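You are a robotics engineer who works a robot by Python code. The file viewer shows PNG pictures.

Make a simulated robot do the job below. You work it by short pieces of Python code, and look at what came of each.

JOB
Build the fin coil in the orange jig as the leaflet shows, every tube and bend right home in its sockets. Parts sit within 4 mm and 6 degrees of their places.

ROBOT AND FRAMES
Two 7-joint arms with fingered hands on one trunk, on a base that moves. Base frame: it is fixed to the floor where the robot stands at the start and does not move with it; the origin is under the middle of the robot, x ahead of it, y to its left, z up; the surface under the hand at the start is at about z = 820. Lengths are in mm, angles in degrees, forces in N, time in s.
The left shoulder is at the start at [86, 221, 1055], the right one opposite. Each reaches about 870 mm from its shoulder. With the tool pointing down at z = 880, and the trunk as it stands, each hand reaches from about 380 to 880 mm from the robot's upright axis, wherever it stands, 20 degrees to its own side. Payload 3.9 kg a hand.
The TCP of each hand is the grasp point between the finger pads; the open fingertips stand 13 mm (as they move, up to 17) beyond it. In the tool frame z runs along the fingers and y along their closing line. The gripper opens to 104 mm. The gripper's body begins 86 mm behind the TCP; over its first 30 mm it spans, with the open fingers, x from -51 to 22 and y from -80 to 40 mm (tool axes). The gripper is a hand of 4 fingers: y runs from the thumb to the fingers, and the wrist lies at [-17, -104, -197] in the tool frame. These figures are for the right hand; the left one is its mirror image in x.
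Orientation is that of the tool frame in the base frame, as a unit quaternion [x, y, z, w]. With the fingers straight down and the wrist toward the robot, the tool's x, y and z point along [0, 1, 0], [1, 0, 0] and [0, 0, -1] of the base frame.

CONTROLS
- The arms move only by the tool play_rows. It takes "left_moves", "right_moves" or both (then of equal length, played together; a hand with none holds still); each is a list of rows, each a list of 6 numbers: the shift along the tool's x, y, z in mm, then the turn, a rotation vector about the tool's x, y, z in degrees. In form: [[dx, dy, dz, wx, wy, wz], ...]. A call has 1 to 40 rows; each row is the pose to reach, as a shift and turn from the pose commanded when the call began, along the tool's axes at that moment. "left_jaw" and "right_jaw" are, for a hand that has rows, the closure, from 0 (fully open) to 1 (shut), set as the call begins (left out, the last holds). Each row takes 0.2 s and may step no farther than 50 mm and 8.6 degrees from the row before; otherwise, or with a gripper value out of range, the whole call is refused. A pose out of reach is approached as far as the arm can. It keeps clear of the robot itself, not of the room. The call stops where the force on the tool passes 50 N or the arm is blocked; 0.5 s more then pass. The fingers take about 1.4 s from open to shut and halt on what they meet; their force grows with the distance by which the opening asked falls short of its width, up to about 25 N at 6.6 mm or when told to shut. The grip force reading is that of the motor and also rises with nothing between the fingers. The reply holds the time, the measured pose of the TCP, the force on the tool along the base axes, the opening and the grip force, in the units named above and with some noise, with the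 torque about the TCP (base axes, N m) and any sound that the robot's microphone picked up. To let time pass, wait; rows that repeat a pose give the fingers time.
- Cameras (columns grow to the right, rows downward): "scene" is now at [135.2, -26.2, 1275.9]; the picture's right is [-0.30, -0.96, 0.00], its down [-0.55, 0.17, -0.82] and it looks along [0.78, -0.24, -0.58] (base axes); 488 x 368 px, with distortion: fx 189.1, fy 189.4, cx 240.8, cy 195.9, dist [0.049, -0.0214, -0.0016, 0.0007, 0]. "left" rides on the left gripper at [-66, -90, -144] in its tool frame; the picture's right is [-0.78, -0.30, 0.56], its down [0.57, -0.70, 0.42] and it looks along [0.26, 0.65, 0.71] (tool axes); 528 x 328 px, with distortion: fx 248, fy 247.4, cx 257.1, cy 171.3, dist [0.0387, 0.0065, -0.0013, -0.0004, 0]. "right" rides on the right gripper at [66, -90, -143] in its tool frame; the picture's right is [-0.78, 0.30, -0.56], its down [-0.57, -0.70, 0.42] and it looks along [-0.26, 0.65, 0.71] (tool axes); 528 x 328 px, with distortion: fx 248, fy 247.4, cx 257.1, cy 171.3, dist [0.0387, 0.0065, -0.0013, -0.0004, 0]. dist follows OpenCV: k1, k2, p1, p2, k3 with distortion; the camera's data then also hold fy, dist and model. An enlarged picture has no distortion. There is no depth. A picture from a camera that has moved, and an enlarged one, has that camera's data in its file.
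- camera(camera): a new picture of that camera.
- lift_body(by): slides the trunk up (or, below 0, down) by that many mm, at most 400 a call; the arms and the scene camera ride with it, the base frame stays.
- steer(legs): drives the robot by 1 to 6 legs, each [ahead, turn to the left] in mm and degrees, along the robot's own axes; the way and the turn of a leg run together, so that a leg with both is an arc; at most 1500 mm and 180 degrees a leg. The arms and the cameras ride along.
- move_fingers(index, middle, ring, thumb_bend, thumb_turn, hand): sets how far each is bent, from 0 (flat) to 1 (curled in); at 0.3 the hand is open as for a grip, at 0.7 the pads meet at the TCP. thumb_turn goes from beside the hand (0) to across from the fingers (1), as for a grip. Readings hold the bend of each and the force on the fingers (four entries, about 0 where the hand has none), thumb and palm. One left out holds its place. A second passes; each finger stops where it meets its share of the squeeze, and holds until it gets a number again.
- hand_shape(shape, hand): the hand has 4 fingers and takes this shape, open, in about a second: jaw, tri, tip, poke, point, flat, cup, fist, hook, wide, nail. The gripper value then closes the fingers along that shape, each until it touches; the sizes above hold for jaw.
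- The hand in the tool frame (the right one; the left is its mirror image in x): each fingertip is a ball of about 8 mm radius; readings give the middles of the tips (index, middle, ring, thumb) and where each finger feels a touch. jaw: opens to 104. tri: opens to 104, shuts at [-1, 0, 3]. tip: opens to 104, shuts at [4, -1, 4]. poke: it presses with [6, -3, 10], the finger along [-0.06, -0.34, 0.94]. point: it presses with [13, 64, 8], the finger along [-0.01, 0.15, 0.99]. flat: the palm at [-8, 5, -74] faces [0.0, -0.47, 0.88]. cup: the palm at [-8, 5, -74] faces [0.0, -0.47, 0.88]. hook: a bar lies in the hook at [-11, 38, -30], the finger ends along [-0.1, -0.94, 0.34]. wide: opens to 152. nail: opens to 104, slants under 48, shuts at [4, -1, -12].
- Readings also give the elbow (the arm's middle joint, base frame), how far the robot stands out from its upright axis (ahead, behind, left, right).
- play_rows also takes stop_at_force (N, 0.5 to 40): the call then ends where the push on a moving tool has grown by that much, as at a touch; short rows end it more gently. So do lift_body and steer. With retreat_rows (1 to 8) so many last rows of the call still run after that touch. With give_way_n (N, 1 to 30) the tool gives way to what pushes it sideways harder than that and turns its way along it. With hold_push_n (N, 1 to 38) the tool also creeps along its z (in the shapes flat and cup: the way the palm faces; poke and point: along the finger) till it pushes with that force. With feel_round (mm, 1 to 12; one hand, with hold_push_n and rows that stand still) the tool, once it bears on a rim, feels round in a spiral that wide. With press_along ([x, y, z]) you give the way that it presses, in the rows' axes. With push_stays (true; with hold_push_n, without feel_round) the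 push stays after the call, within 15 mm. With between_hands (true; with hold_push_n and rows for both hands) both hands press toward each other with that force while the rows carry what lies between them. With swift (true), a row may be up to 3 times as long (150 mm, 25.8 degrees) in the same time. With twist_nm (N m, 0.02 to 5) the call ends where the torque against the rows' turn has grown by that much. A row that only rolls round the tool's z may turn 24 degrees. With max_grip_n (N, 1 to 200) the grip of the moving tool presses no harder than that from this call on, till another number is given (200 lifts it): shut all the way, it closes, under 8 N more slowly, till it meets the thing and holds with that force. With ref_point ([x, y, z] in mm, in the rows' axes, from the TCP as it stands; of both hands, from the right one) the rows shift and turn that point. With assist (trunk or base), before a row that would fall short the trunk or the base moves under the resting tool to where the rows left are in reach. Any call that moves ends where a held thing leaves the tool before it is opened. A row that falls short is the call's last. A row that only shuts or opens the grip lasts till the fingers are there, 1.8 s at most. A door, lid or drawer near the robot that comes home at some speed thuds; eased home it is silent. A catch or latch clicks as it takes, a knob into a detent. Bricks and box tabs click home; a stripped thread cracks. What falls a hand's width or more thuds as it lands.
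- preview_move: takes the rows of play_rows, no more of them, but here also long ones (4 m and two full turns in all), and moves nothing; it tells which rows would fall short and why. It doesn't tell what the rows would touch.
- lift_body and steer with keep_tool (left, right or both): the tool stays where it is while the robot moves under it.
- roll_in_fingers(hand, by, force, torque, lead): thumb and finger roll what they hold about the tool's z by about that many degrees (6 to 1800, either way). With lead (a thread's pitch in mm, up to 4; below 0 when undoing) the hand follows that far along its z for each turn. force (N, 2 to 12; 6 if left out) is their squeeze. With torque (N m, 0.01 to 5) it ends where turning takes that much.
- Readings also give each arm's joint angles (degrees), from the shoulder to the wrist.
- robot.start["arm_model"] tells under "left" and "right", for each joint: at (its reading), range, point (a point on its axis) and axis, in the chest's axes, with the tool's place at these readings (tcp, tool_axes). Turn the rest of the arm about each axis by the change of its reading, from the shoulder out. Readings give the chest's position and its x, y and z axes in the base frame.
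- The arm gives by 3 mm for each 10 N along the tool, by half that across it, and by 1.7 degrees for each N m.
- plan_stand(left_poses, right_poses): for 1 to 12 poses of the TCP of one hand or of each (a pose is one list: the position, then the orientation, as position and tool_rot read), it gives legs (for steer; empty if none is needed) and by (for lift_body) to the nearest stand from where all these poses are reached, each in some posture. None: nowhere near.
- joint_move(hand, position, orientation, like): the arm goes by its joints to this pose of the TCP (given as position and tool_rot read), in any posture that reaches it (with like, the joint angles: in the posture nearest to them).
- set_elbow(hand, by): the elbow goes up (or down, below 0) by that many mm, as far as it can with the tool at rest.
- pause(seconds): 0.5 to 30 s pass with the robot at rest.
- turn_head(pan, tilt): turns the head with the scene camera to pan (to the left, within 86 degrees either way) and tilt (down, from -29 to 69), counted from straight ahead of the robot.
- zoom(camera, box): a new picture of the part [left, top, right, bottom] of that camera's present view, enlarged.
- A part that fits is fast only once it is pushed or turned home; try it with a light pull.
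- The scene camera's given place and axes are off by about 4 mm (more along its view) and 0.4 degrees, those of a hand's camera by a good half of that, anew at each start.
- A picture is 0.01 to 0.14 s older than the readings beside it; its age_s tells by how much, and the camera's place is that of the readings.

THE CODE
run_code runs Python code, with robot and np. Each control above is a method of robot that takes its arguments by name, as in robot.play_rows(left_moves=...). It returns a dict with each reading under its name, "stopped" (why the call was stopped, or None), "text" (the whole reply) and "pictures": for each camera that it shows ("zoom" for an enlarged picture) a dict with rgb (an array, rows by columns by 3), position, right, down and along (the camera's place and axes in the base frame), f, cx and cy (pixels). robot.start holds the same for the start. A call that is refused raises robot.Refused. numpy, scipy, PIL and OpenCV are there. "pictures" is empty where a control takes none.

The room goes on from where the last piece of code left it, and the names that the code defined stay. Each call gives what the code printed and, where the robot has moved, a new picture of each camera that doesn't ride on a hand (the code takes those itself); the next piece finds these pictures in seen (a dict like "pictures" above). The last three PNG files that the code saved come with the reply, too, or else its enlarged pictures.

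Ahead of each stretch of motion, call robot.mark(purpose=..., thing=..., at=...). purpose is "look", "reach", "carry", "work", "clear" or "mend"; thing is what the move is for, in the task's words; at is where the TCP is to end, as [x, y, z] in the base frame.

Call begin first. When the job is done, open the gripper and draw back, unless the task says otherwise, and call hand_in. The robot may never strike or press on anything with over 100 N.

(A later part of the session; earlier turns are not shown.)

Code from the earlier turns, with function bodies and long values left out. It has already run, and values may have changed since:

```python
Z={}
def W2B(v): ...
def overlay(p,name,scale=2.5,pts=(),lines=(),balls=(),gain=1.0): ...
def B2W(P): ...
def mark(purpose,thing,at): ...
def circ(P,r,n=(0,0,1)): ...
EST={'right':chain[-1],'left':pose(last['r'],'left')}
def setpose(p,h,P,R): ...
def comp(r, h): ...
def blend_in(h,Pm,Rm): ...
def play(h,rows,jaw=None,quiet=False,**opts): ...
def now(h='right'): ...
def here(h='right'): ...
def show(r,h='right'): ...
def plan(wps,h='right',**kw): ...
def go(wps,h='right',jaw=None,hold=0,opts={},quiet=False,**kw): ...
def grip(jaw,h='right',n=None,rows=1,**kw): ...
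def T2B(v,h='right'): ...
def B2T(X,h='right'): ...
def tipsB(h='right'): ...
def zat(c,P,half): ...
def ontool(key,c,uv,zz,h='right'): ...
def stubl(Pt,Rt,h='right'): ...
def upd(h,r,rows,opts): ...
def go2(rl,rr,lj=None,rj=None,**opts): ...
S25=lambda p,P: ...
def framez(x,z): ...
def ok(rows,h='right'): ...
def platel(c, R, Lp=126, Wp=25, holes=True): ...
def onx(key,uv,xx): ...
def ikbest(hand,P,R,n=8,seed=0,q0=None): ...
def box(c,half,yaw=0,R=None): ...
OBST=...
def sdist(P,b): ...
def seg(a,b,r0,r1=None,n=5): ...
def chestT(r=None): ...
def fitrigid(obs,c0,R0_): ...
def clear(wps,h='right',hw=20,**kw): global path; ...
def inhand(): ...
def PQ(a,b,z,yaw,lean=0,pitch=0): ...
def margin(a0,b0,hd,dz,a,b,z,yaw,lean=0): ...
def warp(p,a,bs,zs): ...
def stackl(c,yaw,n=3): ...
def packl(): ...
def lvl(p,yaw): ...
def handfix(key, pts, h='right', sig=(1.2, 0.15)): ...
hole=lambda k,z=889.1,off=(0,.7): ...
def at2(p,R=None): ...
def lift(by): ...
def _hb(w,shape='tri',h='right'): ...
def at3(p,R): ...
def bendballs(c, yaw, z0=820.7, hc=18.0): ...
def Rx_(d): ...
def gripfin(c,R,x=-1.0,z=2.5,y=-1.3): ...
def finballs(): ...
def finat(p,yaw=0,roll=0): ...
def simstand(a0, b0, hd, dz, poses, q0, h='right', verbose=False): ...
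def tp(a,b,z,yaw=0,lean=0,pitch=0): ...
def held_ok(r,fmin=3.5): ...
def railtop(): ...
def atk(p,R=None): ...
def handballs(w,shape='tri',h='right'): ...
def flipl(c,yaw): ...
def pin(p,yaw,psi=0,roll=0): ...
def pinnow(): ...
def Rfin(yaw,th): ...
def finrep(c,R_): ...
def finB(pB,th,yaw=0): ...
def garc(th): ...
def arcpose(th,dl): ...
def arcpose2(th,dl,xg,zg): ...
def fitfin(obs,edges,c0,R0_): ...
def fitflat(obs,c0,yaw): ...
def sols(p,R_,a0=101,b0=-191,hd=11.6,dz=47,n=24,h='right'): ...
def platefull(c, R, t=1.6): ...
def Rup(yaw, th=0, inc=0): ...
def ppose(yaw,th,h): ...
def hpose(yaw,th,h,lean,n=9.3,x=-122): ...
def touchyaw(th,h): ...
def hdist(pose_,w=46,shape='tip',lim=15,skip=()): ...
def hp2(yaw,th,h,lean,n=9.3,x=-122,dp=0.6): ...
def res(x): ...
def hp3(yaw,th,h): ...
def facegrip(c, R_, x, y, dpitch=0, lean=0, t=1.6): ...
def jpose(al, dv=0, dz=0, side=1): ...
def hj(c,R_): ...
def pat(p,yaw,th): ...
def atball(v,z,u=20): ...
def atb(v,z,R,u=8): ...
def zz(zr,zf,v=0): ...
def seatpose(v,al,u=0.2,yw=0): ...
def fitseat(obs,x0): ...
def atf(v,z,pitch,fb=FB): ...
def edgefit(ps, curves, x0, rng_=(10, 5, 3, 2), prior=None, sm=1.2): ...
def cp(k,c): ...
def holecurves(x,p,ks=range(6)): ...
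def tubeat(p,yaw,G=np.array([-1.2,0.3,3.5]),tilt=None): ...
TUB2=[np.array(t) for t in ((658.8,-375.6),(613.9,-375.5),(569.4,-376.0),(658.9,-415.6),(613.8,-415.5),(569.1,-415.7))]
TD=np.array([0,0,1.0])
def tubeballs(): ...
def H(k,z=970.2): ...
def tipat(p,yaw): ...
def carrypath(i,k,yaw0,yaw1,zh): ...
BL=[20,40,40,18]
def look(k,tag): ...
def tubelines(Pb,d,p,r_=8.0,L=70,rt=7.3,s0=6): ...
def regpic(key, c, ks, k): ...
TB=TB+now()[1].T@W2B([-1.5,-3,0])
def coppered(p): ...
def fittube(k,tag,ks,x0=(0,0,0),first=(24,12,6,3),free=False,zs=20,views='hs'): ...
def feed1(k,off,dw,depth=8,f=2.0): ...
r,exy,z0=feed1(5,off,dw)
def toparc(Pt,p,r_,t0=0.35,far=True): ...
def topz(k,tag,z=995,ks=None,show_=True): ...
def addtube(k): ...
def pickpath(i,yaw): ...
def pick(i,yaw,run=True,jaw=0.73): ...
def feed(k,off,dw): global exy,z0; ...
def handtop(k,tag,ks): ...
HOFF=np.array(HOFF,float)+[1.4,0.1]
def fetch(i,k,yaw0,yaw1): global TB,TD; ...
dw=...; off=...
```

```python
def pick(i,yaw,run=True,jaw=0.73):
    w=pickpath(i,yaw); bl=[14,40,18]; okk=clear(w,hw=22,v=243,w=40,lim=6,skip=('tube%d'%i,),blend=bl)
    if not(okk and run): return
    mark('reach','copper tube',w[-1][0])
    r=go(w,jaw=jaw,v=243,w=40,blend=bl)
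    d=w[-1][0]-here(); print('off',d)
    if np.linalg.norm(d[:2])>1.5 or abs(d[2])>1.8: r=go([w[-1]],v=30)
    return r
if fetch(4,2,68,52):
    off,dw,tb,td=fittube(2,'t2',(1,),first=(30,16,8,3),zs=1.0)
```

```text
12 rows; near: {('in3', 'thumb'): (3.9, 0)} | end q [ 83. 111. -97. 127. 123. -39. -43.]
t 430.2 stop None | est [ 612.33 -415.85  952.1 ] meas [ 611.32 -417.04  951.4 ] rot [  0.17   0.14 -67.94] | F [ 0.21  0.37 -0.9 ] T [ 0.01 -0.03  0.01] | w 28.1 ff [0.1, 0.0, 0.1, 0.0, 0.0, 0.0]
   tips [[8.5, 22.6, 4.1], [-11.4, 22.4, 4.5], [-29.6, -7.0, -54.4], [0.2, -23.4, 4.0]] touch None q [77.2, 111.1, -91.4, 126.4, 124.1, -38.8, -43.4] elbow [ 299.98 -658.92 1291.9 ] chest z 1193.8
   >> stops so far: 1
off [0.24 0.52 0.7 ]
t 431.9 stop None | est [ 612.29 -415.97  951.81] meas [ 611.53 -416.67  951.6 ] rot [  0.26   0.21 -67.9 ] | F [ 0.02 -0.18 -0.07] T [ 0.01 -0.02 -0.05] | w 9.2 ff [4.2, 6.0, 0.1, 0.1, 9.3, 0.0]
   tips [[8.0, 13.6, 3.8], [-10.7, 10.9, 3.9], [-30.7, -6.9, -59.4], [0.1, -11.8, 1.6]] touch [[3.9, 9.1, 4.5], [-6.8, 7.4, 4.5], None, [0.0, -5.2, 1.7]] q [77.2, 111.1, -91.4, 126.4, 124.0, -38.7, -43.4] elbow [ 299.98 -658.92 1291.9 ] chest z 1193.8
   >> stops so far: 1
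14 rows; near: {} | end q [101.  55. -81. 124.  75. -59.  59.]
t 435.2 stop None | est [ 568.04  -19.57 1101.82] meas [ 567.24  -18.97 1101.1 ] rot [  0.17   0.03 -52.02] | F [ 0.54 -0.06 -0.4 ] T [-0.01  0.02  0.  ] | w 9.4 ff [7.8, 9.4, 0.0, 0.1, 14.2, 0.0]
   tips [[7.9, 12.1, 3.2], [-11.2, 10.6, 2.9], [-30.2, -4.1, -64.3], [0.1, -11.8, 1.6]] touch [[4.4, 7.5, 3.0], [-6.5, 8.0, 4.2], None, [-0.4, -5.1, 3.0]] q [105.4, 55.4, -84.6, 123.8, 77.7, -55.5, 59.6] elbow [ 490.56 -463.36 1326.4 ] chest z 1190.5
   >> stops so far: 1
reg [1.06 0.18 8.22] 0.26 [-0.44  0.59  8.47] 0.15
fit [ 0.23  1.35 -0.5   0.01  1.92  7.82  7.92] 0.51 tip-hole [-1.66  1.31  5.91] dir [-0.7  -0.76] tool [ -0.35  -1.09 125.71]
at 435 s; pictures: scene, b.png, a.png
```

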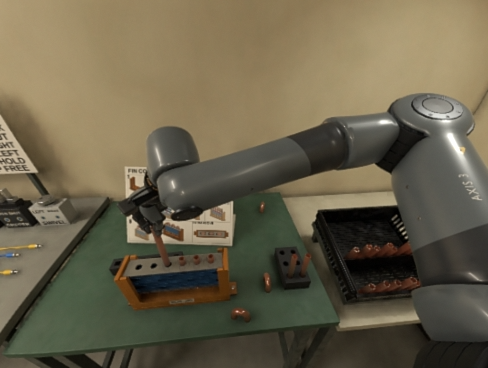

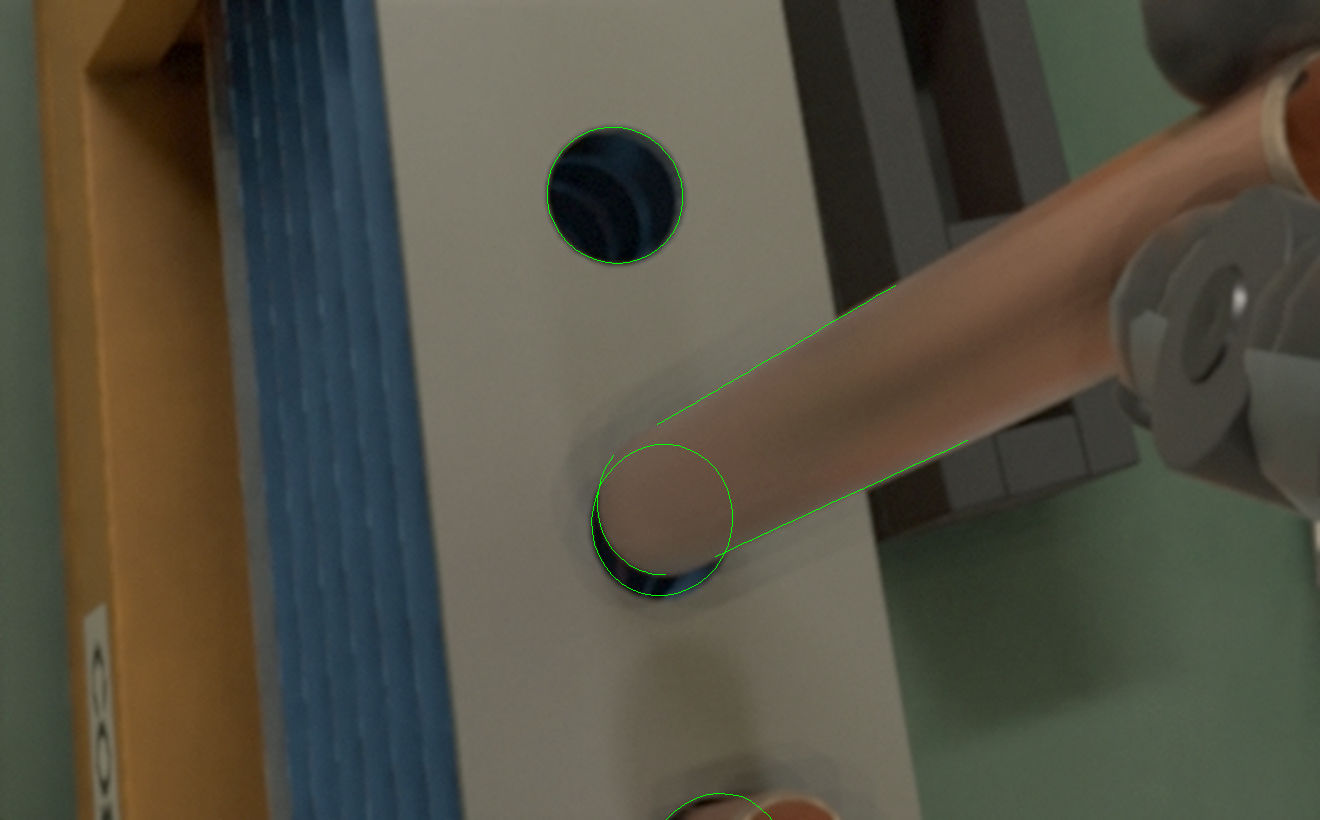

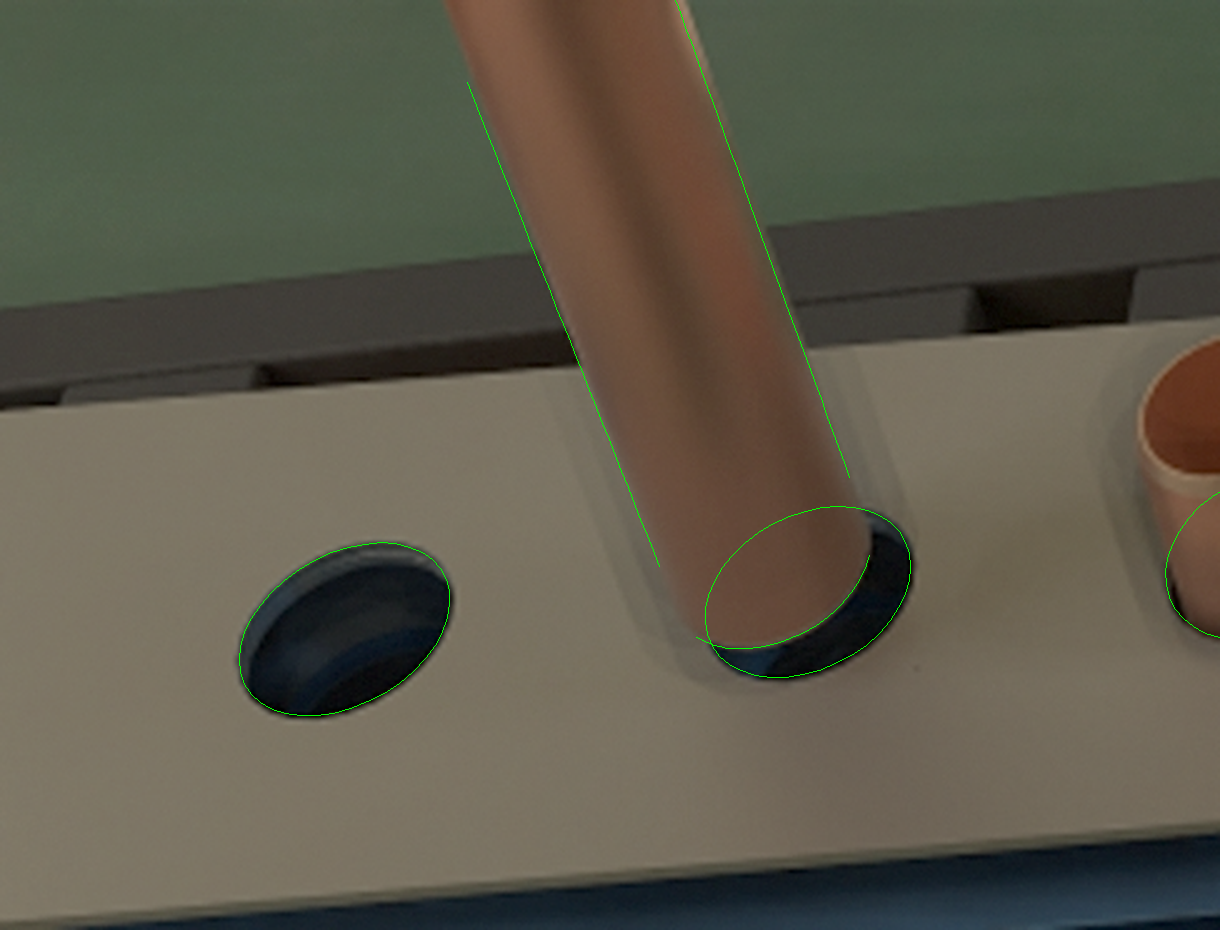

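```python
print(feed(2,off,dw)); handtop(2,'ht2',(1,))
```

```text
t 436.9 stop None | est [ 569.62  -20.72 1087.6 ] meas [ 568.95  -20.98 1086.8 ] rot [  0.28   0.   -52.05] | F [-0.48 -0.14 -0.6 ] T [ 0.01  0.   -0.01] | w 8.1 ff [5.9, 7.2, 0.0, 0.1, 10.3, 0.0]
   tips [[8.2, 12.2, 3.0], [-11.2, 10.8, 4.0], [-30.2, -4.1, -64.3], [0.4, -10.6, 2.6]] touch [[4.1, 8.3, 4.0], [-7.1, 9.2, 4.7], None, [0.8, -4.7, 3.8]] q [103.9, 55.2, -85.7, 124.1, 75.1, -54.7, 60.4] elbow [ 490.88 -461.92 1317.6 ] chest z 1190.4
   >> stops so far: 1
depth 8.3
t 440.2 stop stopped in row 14 (right hand): the force on the tool changed by as much as was asked; the commanded pose now lies on the row's line, as far along as the tool got | est [ 568.75  -21.83 1034.91] meas [ 568.59  -21.91 1034.8 ] rot [ -0.07   0.06 -52.09] | F [-1.93  0.6   0.  ] T [0.   0.   0.03] | w 9.1 ff [8.4, 10.2, 0.1, 0.0, 14.1, 0.0]
   tips [[7.5, 12.9, 2.5], [-11.2, 10.8, 2.9], [-30.2, -4.1, -64.3], [0.0, -11.9, 2.2]] touch [[4.1, 7.8, 3.3], [-7.5, 7.7, 3.9], None, [-0.1, -5.2, 2.8]] q [98.9, 53.6, -90.2, 125.5, 64.1, -51.9, 65.5] elbow [ 501.5  -459.03 1296.1 ] chest z 1190.1
   >> stops so far: 1
   >> stopped in row 14 (right hand): the force on the tool changed by as much as was asked; the commanded pose now lies on the row's line, as far along as the tool got
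depth 61.0
False
[0.8  0.25 8.21] 0.2113770783332803
at 440 s; pictures: scene, a.png, b.png
```

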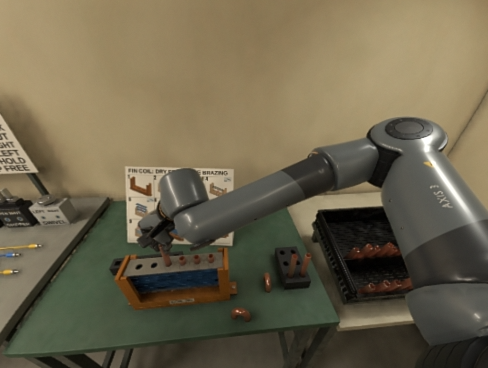

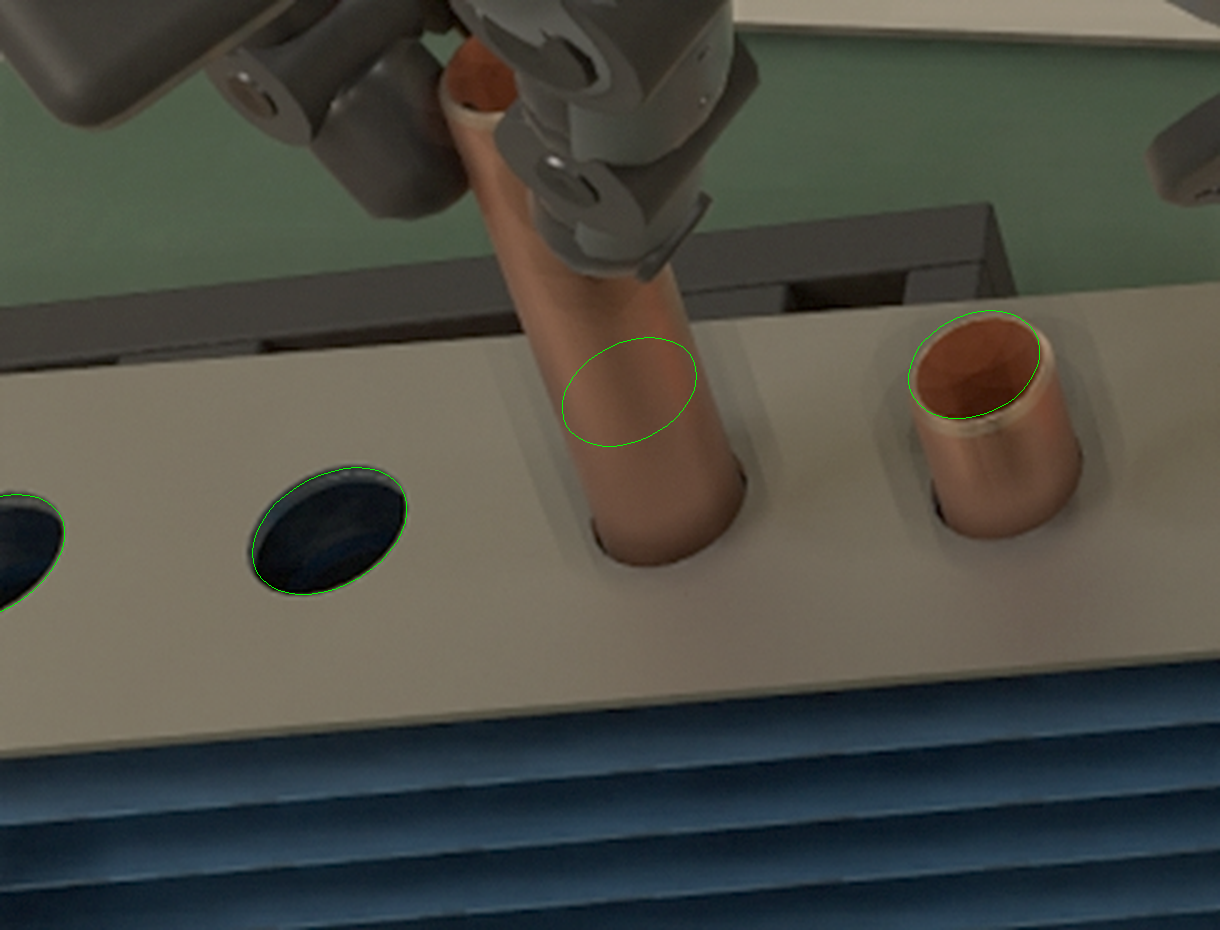

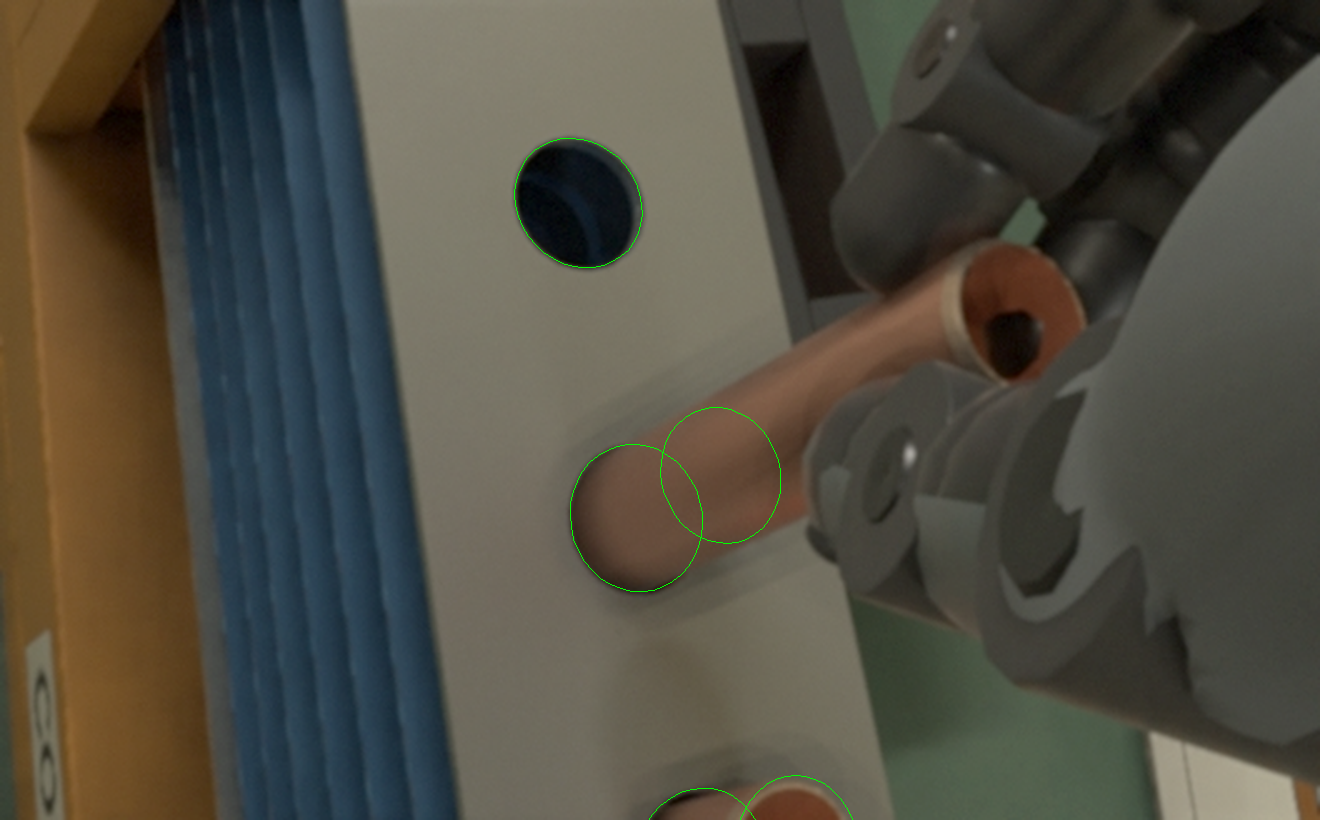

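```python
R_=EST['right'][1]; h=here(); exy=h[:2]+[-1.0,0.3]
r=go([(np.r_[exy,h[2]-8],R_),(np.r_[exy,z0-113],R_)],v=25,opts=dict(stop_at_force=10)); print('depth',z0-B2W(now()[0])[2])
handtop(2,'ht2',(1,))
```

```text
t 441.3 stop stopped in row 3 (right hand): the force on the tool changed by as much as was asked; the commanded pose now lies on the row's line, as far along as the tool got | est [ 568.02  -22.   1035.25] meas [ 567.62  -22.91 1035.2 ] rot [  0.05  -0.4  -51.99] | F [-0.26  0.55  1.6 ] T [ 0.02 -0.03  0.04] | w 9.3 ff [8.8, 11.1, 0.0, 0.0, 14.2, 0.0]
   tips [[7.5, 12.9, 2.5], [-11.2, 10.8, 2.9], [-30.2, -4.1, -64.3], [0.0, -11.9, 2.2]] touch [[4.0, 7.9, 2.3], [-7.1, 6.9, 4.9], None, [-0.8, -4.4, 2.3]] q [98.8, 53.4, -89.9, 125.3, 64.3, -52.5, 65.2] elbow [ 501.92 -462.75 1293.7 ] chest z 1190.1
   >> stops so far: 1
   >> stopped in row 3 (right hand): the force on the tool changed by as much as was asked; the commanded pose now lies on the row's line, as far along as the tool got
depth 60.6586062312374
[0.92 0.18 8.24] 0.25965986546196645
at 441 s; pictures: scene, b.png
```

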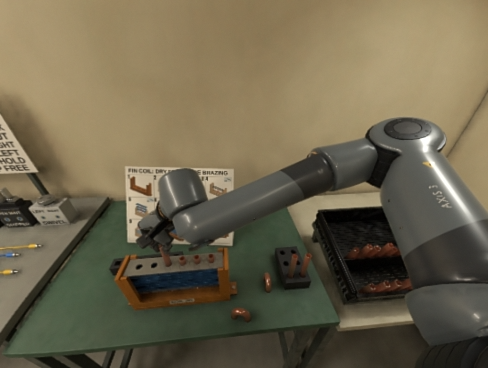

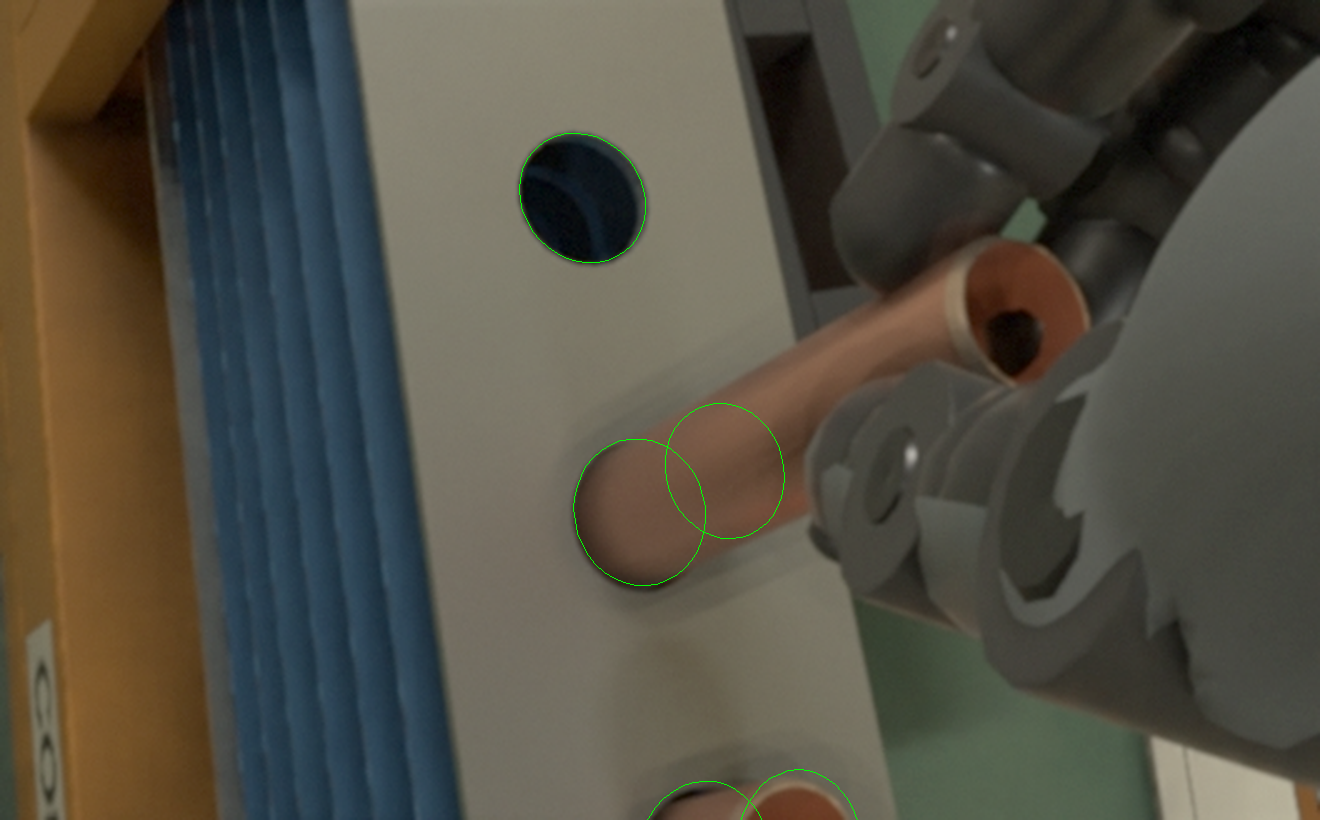

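```python
def tilt(k,tag,ks,ztop):
    sg=1 if k else -1
    Z[tag+'h']=zat('right',W2B(H(k,(970+ztop)/2-5)+[0,10*sg,0]),100); Z[tag+'s']=zat('scene',W2B(H(k,(970+ztop)/2-10)+[0,8*sg,0]),24)
    ph,xh,eh=regpic(tag+'h','right',ks,k); ps,xs,es=regpic(tag+'s','scene',ks,k); print(xh.round(2),eh,xs.round(2),es)
    qh,qs=coppered(ph),coppered(ps)
    def cur(x,p):
        A=W2B(H(k)+[x[0],x[1],0]); B=W2B(H(k,ztop)+[x[2],x[3],0]); d=(B-A)/np.linalg.norm(B-A); v=A-p['position']; e=np.cross(d,v); e/=np.linalg.norm(e)
        L=[]
        for s in (-1,1):
            hi=(ztop-970)*(0.42 if (s==(1 if p['f']==ph['f'] else 1)) else 0.72)
            L.append([A+s*x[4]*e+d*t for t in np.linspace(3,hi,25)])
        return L
    x,e=edgefit([qh,qs],cur,[0,0,0,0,7.92],(14,8,4,3),prior=(3,3,9,9,.1)); print(x.round(2),e)
    for p,nm in ((ph,'b.png'),(ps,'a.png')): overlay(p,nm,2.5,gain=1.4,lines=cur(x,p)+[circ(W2B(H(j)),8.3) for j in range(6)]+[circ(W2B(H(k,ztop)+[x[2],x[3],0]),7.2)])
    return x
x=tilt(2,'tl2',(1,),1039.5)
```

```text
[0.88 0.25 8.16] 0.23268039191807327 [0.3  0.42 8.47] 0.1477899715606183
[-0.64 -0.35  3.73  1.42  7.95] 0.2282960007137623
at 441 s; pictures: b.png, a.png
```

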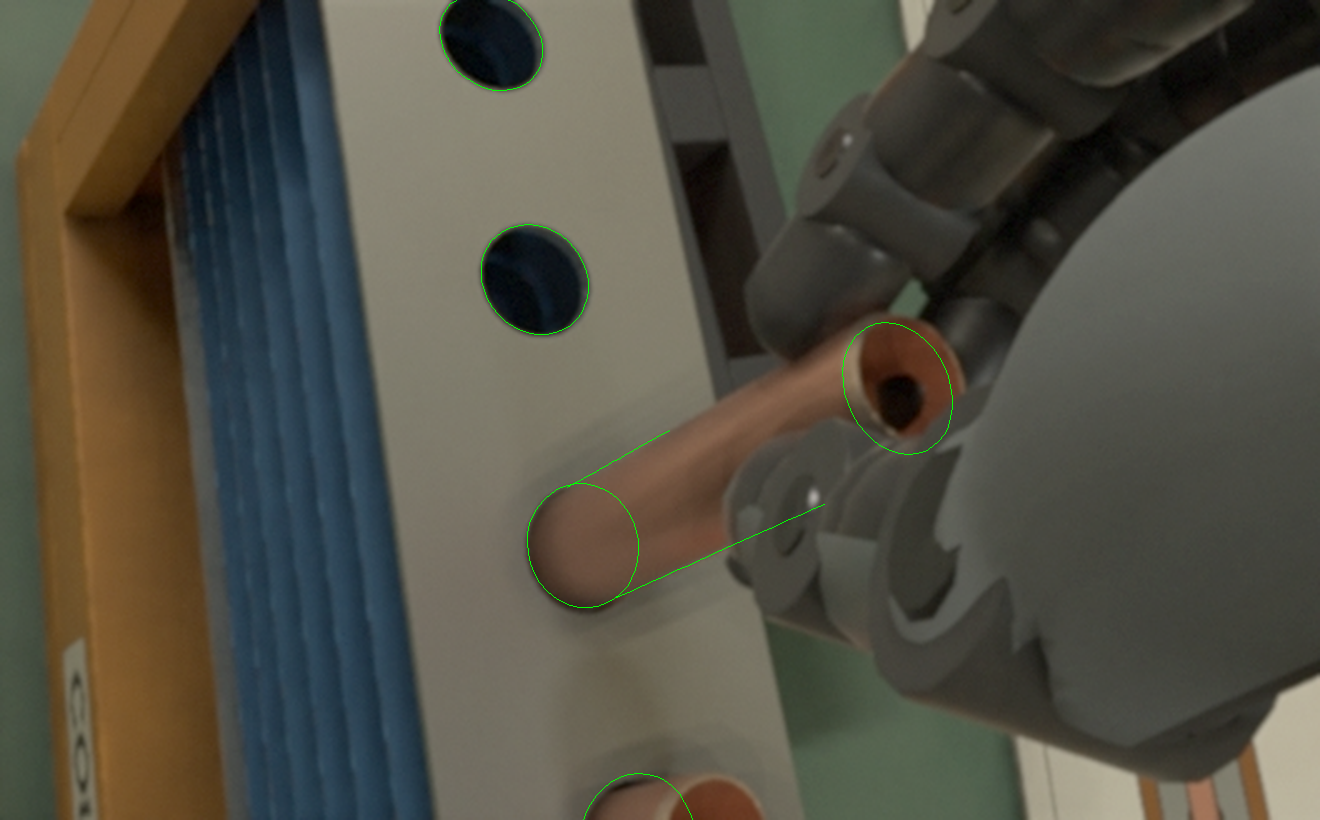

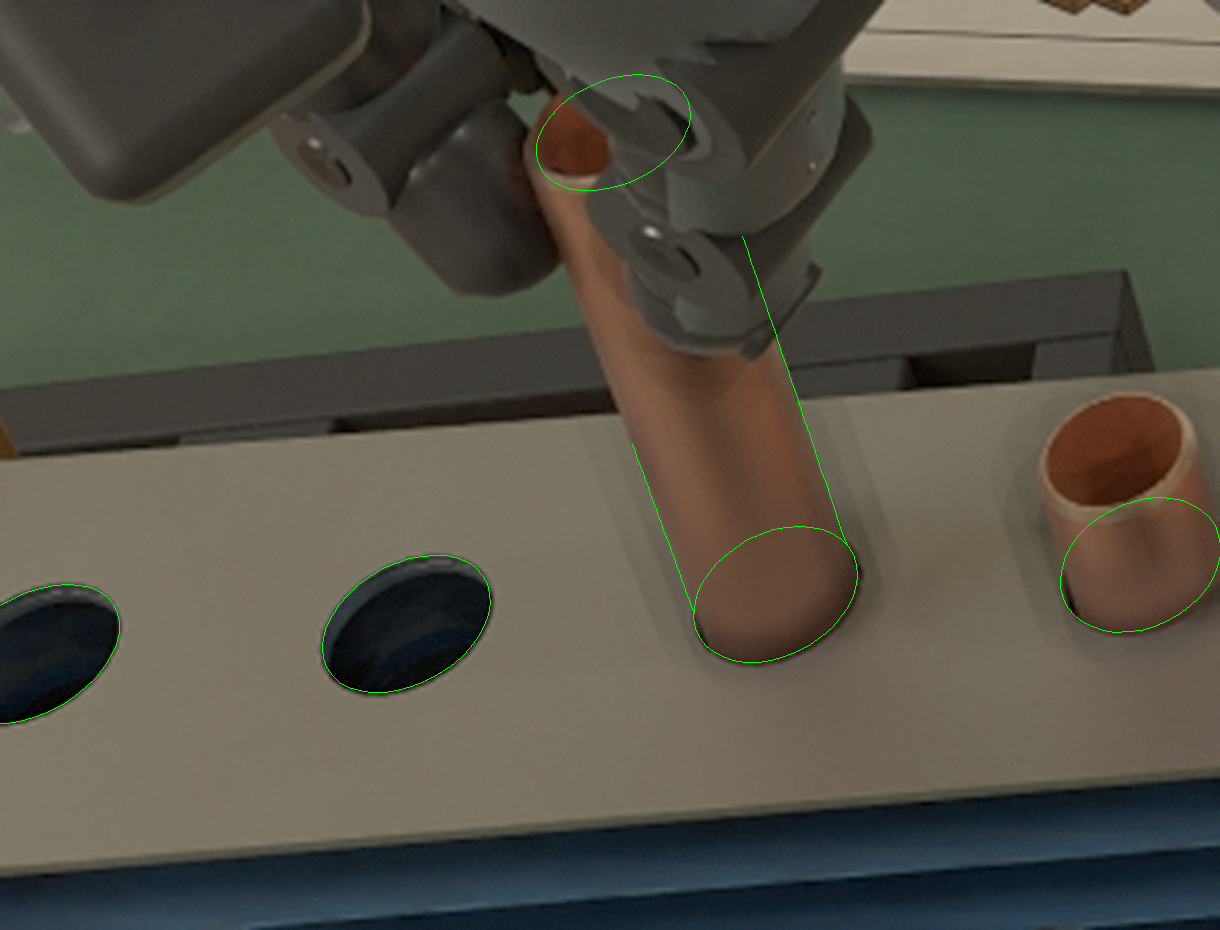

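```python
R_=EST['right'][1]; h=here(); exy=h[:2]+[-3.2,-1.2]
r=go([(np.r_[exy,h[2]+1.0],R_),(np.r_[exy,h[2]-8],R_),(np.r_[exy,z0-113],R_)],v=25,blend=0.5,opts=dict(stop_at_force=10)); print('depth',z0-B2W(now()[0])[2])
handtop(2,'ht2',(1,))
```

```text
t 444.1 stop None | est [564.42 -23.78 983.87] meas [563.91 -23.75 984.2 ] rot [  0.01  -0.42 -52.03] | F [1.55 0.02 2.2 ] T [ 0.   -0.08  0.  ] | w 9.2 ff [9.0, 12.7, 0.0, 0.1, 16.9, 0.0]
   tips [[7.5, 12.9, 2.5], [-11.2, 10.8, 2.9], [-30.2, -4.1, -64.3], [0.0, -11.9, 2.2]] touch [[4.4, 8.2, 3.3], [-6.8, 8.2, 6.3], None, [-0.3, -6.4, 4.0]] q [92.7, 51.1, -93.2, 125.1, 53.6, -51.4, 69.4] elbow [ 511.2  -458.06 1259.8 ] chest z 1190.3
   >> stops so far: 1
depth 112.03420460663835
[0.28 0.42 8.29] 0.12104109881805547
at 444 s; pictures: scene, b.png
```

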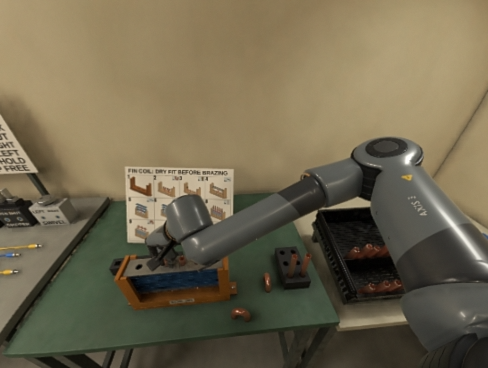

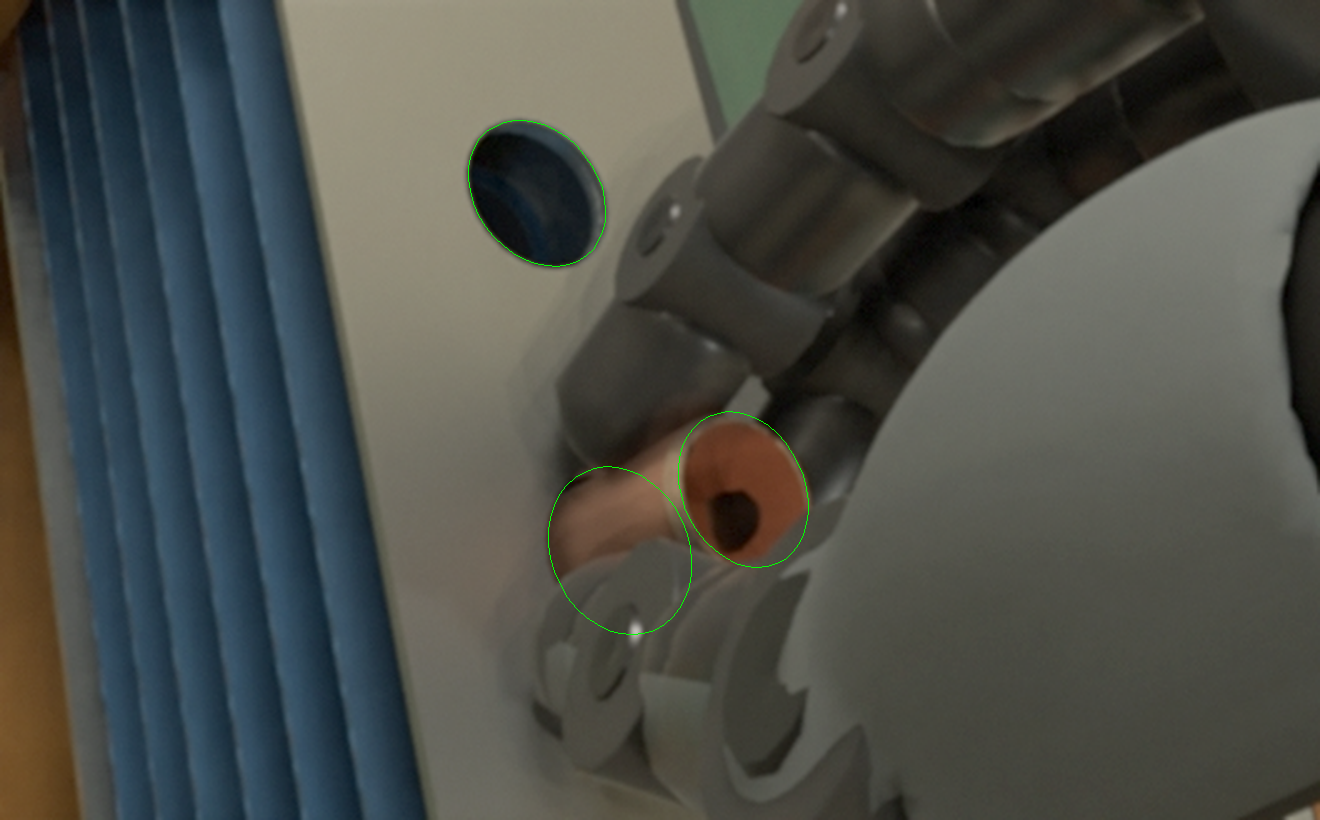

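```python
def ringfit(p,P0,name='b.png',first=(22,12,6,3)):
    # inner edge of the tube's mouth, the part that the thumb does not hide
    v=P0-p['position']; e=np.cross([0,0,1.],v); e/=np.linalg.norm(e); f=np.cross(e,[0,0,1.]); f*=np.sign(f@v)
    def cur(x,p): 
        C=P0+W2B([x[0],x[1],0]); return [[C+x[2]*(np.cos(t)*e+np.sin(t)*f) for t in np.linspace(-1.9,1.5,50)]]
    q=dict(p); F=p['rgb'].astype(float); c=np.clip(((F[...,0]-F[...,1])/(F[...,0]+F[...,1]+10)-0.12)*900,0,200); q['rgb']=np.stack([c]*3,-1)
    x,e_=edgefit([q],cur,[0,0,6.6],first,prior=(9,9,.15))
    overlay(p,name,2.5,gain=1.4,lines=cur(x,p)); return x,e_
for key,k,z,nm in (('ht3',3,990.8,'a.png'),('ht2',2,990.8,'b.png'),('tl2h',2,1042,'c.png')):
    p,xs,es=regpic(key,'right',(k-1,),k); print(key,ringfit(p,W2B(H(k,z)),nm))
addtube(2)
for i in (2,5):
    for y in (50,60,70,100,110,120,130):
        print(i,y,hdist(tubeat((TUB2[i][0],TUB2[i][1],949.3),y),22,'tri',8,skip=('tube%d'%i,)))
```

```text
ht3 (array([-0.5 ,  0.75,  6.89]), 0.30588532271040536)
ht2 (array([-0.12, -0.55,  6.88]), 0.2007678421111756)
tl2h (array([3.67, 1.92, 6.64]), 0.2710445406648694)
2 50 {}
2 60 {('tube5', 'thumb'): 5.2}
2 70 {('tube5', 'thumb'): 2.7}
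2 100 {('tube5', 'thumb'): 1.1}
2 110 {('tube5', 'thumb'): 1.9}
2 120 {('tube5', 'thumb'): 3.7}
2 130 {('tube5', 'thumb'): 6.7}
5 50 {('tube2', 'index'): -0.1}
5 60 {('tube2', 'index'): -1.1}
5 70 {('tube2', 'index'): -1.3, ('tube2', 'middle'): 6.9}
5 100 {('tube2', 'index'): 3.9, ('tube2', 'middle'): -2.7}
5 110 {('tube2', 'middle'): -3.2}
5 120 {('tube2', 'middle'): -2.8}
5 130 {('tube2', 'middle'): -1.3}
at 444 s; pictures: a.png, b.png, c.png
```

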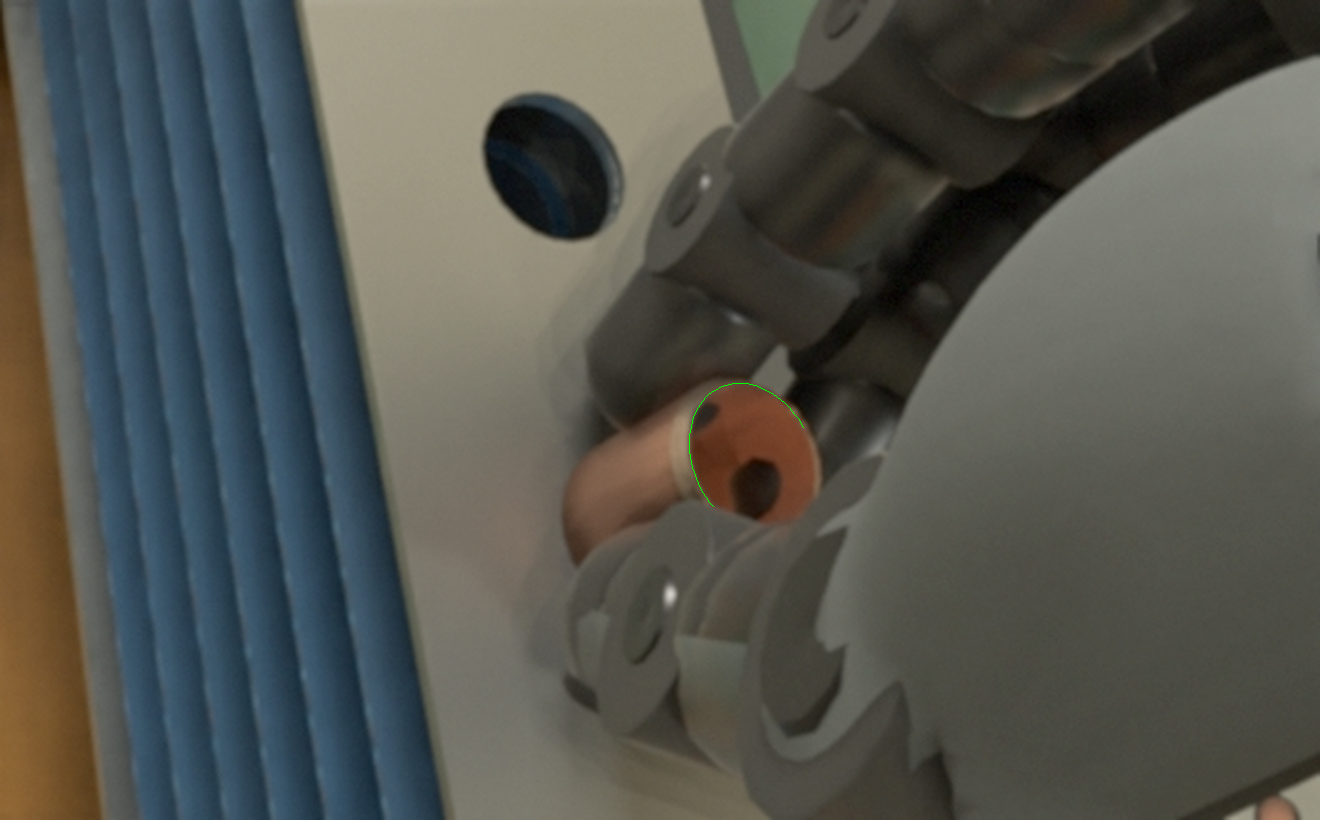

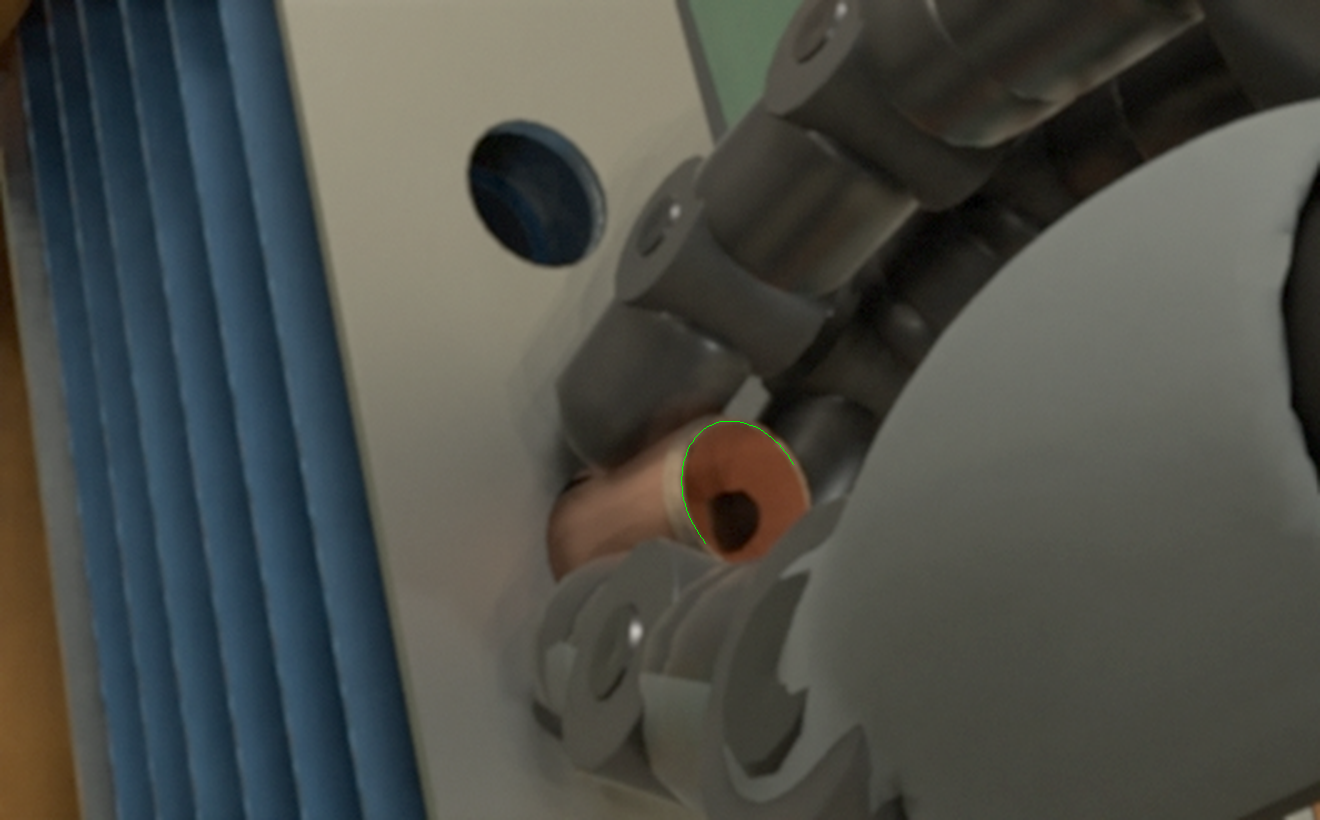

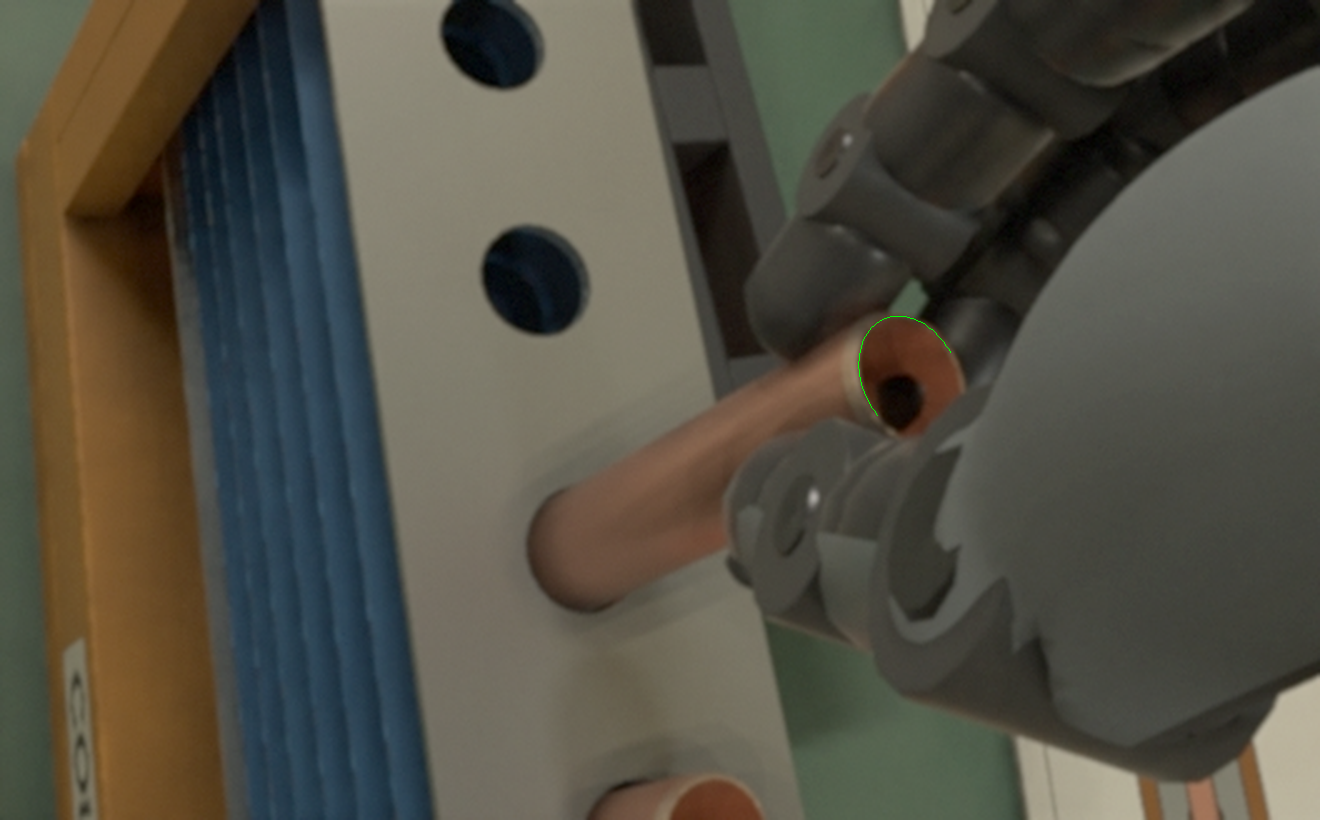

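```python
for y in (55,60,65,70):
    print(y); pick(2,y,run=False)
for y in (75,85):
    print(5,y); pick(5,y,run=False)
for k in (1,0):
    for y in (10,20,30,40,52):
        ps_=tubeat(H(k,981),y); print(k,y,hdist(ps_,24,'tri',8,skip=('coil',)))
```

```text
55
12 rows; near: {('in2', 'middle'): (3.7, 0), ('tube5', 'thumb'): (5.5, 11)} | end q [  86.  118. -105.  144.   90.  -30.   -4.]
60
12 rows; near: {('in2', 'middle'): (3.7, 0), ('tube5', 'thumb'): (3.5, 11)} | end q [  86.  117. -104.  143.   99.  -31.  -15.]
65
12 rows; near: {('in2', 'middle'): (3.7, 0), ('tube5', 'thumb'): (1.8, 11)} | end q [  87.  116. -103.  141.  107.  -33.  -25.]
70
12 rows; near: {('in2', 'middle'): (3.7, 0), ('tube5', 'thumb'): (0.3, 11)} | end q [  87.  115. -102.  138.  114.  -36.  -34.]
5 75
12 rows; near: {('in2', 'middle'): (3.7, 0), ('tube2', 'index'): (-3.2, 11), ('tube2', 'middle'): (3.9, 11)} | end q [  88.  117. -102.  133.  126.  -42.  -51.]
5 85
12 rows; near: {('in2', 'middle'): (3.7, 0), ('tube2', 'index'): (-2.1, 11), ('tube2', 'middle'): (-1.1, 11)} | end q [ 86. 114. -99. 128. 132. -48. -63.]
1 10 {}
1 20 {}
1 30 {}
1 40 {}
1 52 {('in2', 'thumb'): 5.8}
0 10 {('rail11', 'index'): 0.4}
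0 20 {('wallL', 'index'): 6.5, ('rail11', 'index'): 2.4}
0 30 {('wallL', 'index'): 4.2, ('rail11', 'index'): 5.4, ('rail11', 'middle'): 7.2}
0 40 {('wallL', 'index'): 2.4, ('rail11', 'middle'): 4.1}
0 52 {('wallL', 'index'): 1.1, ('rail11', 'middle'): 1.0}
at 444 s; pictures: scene
```

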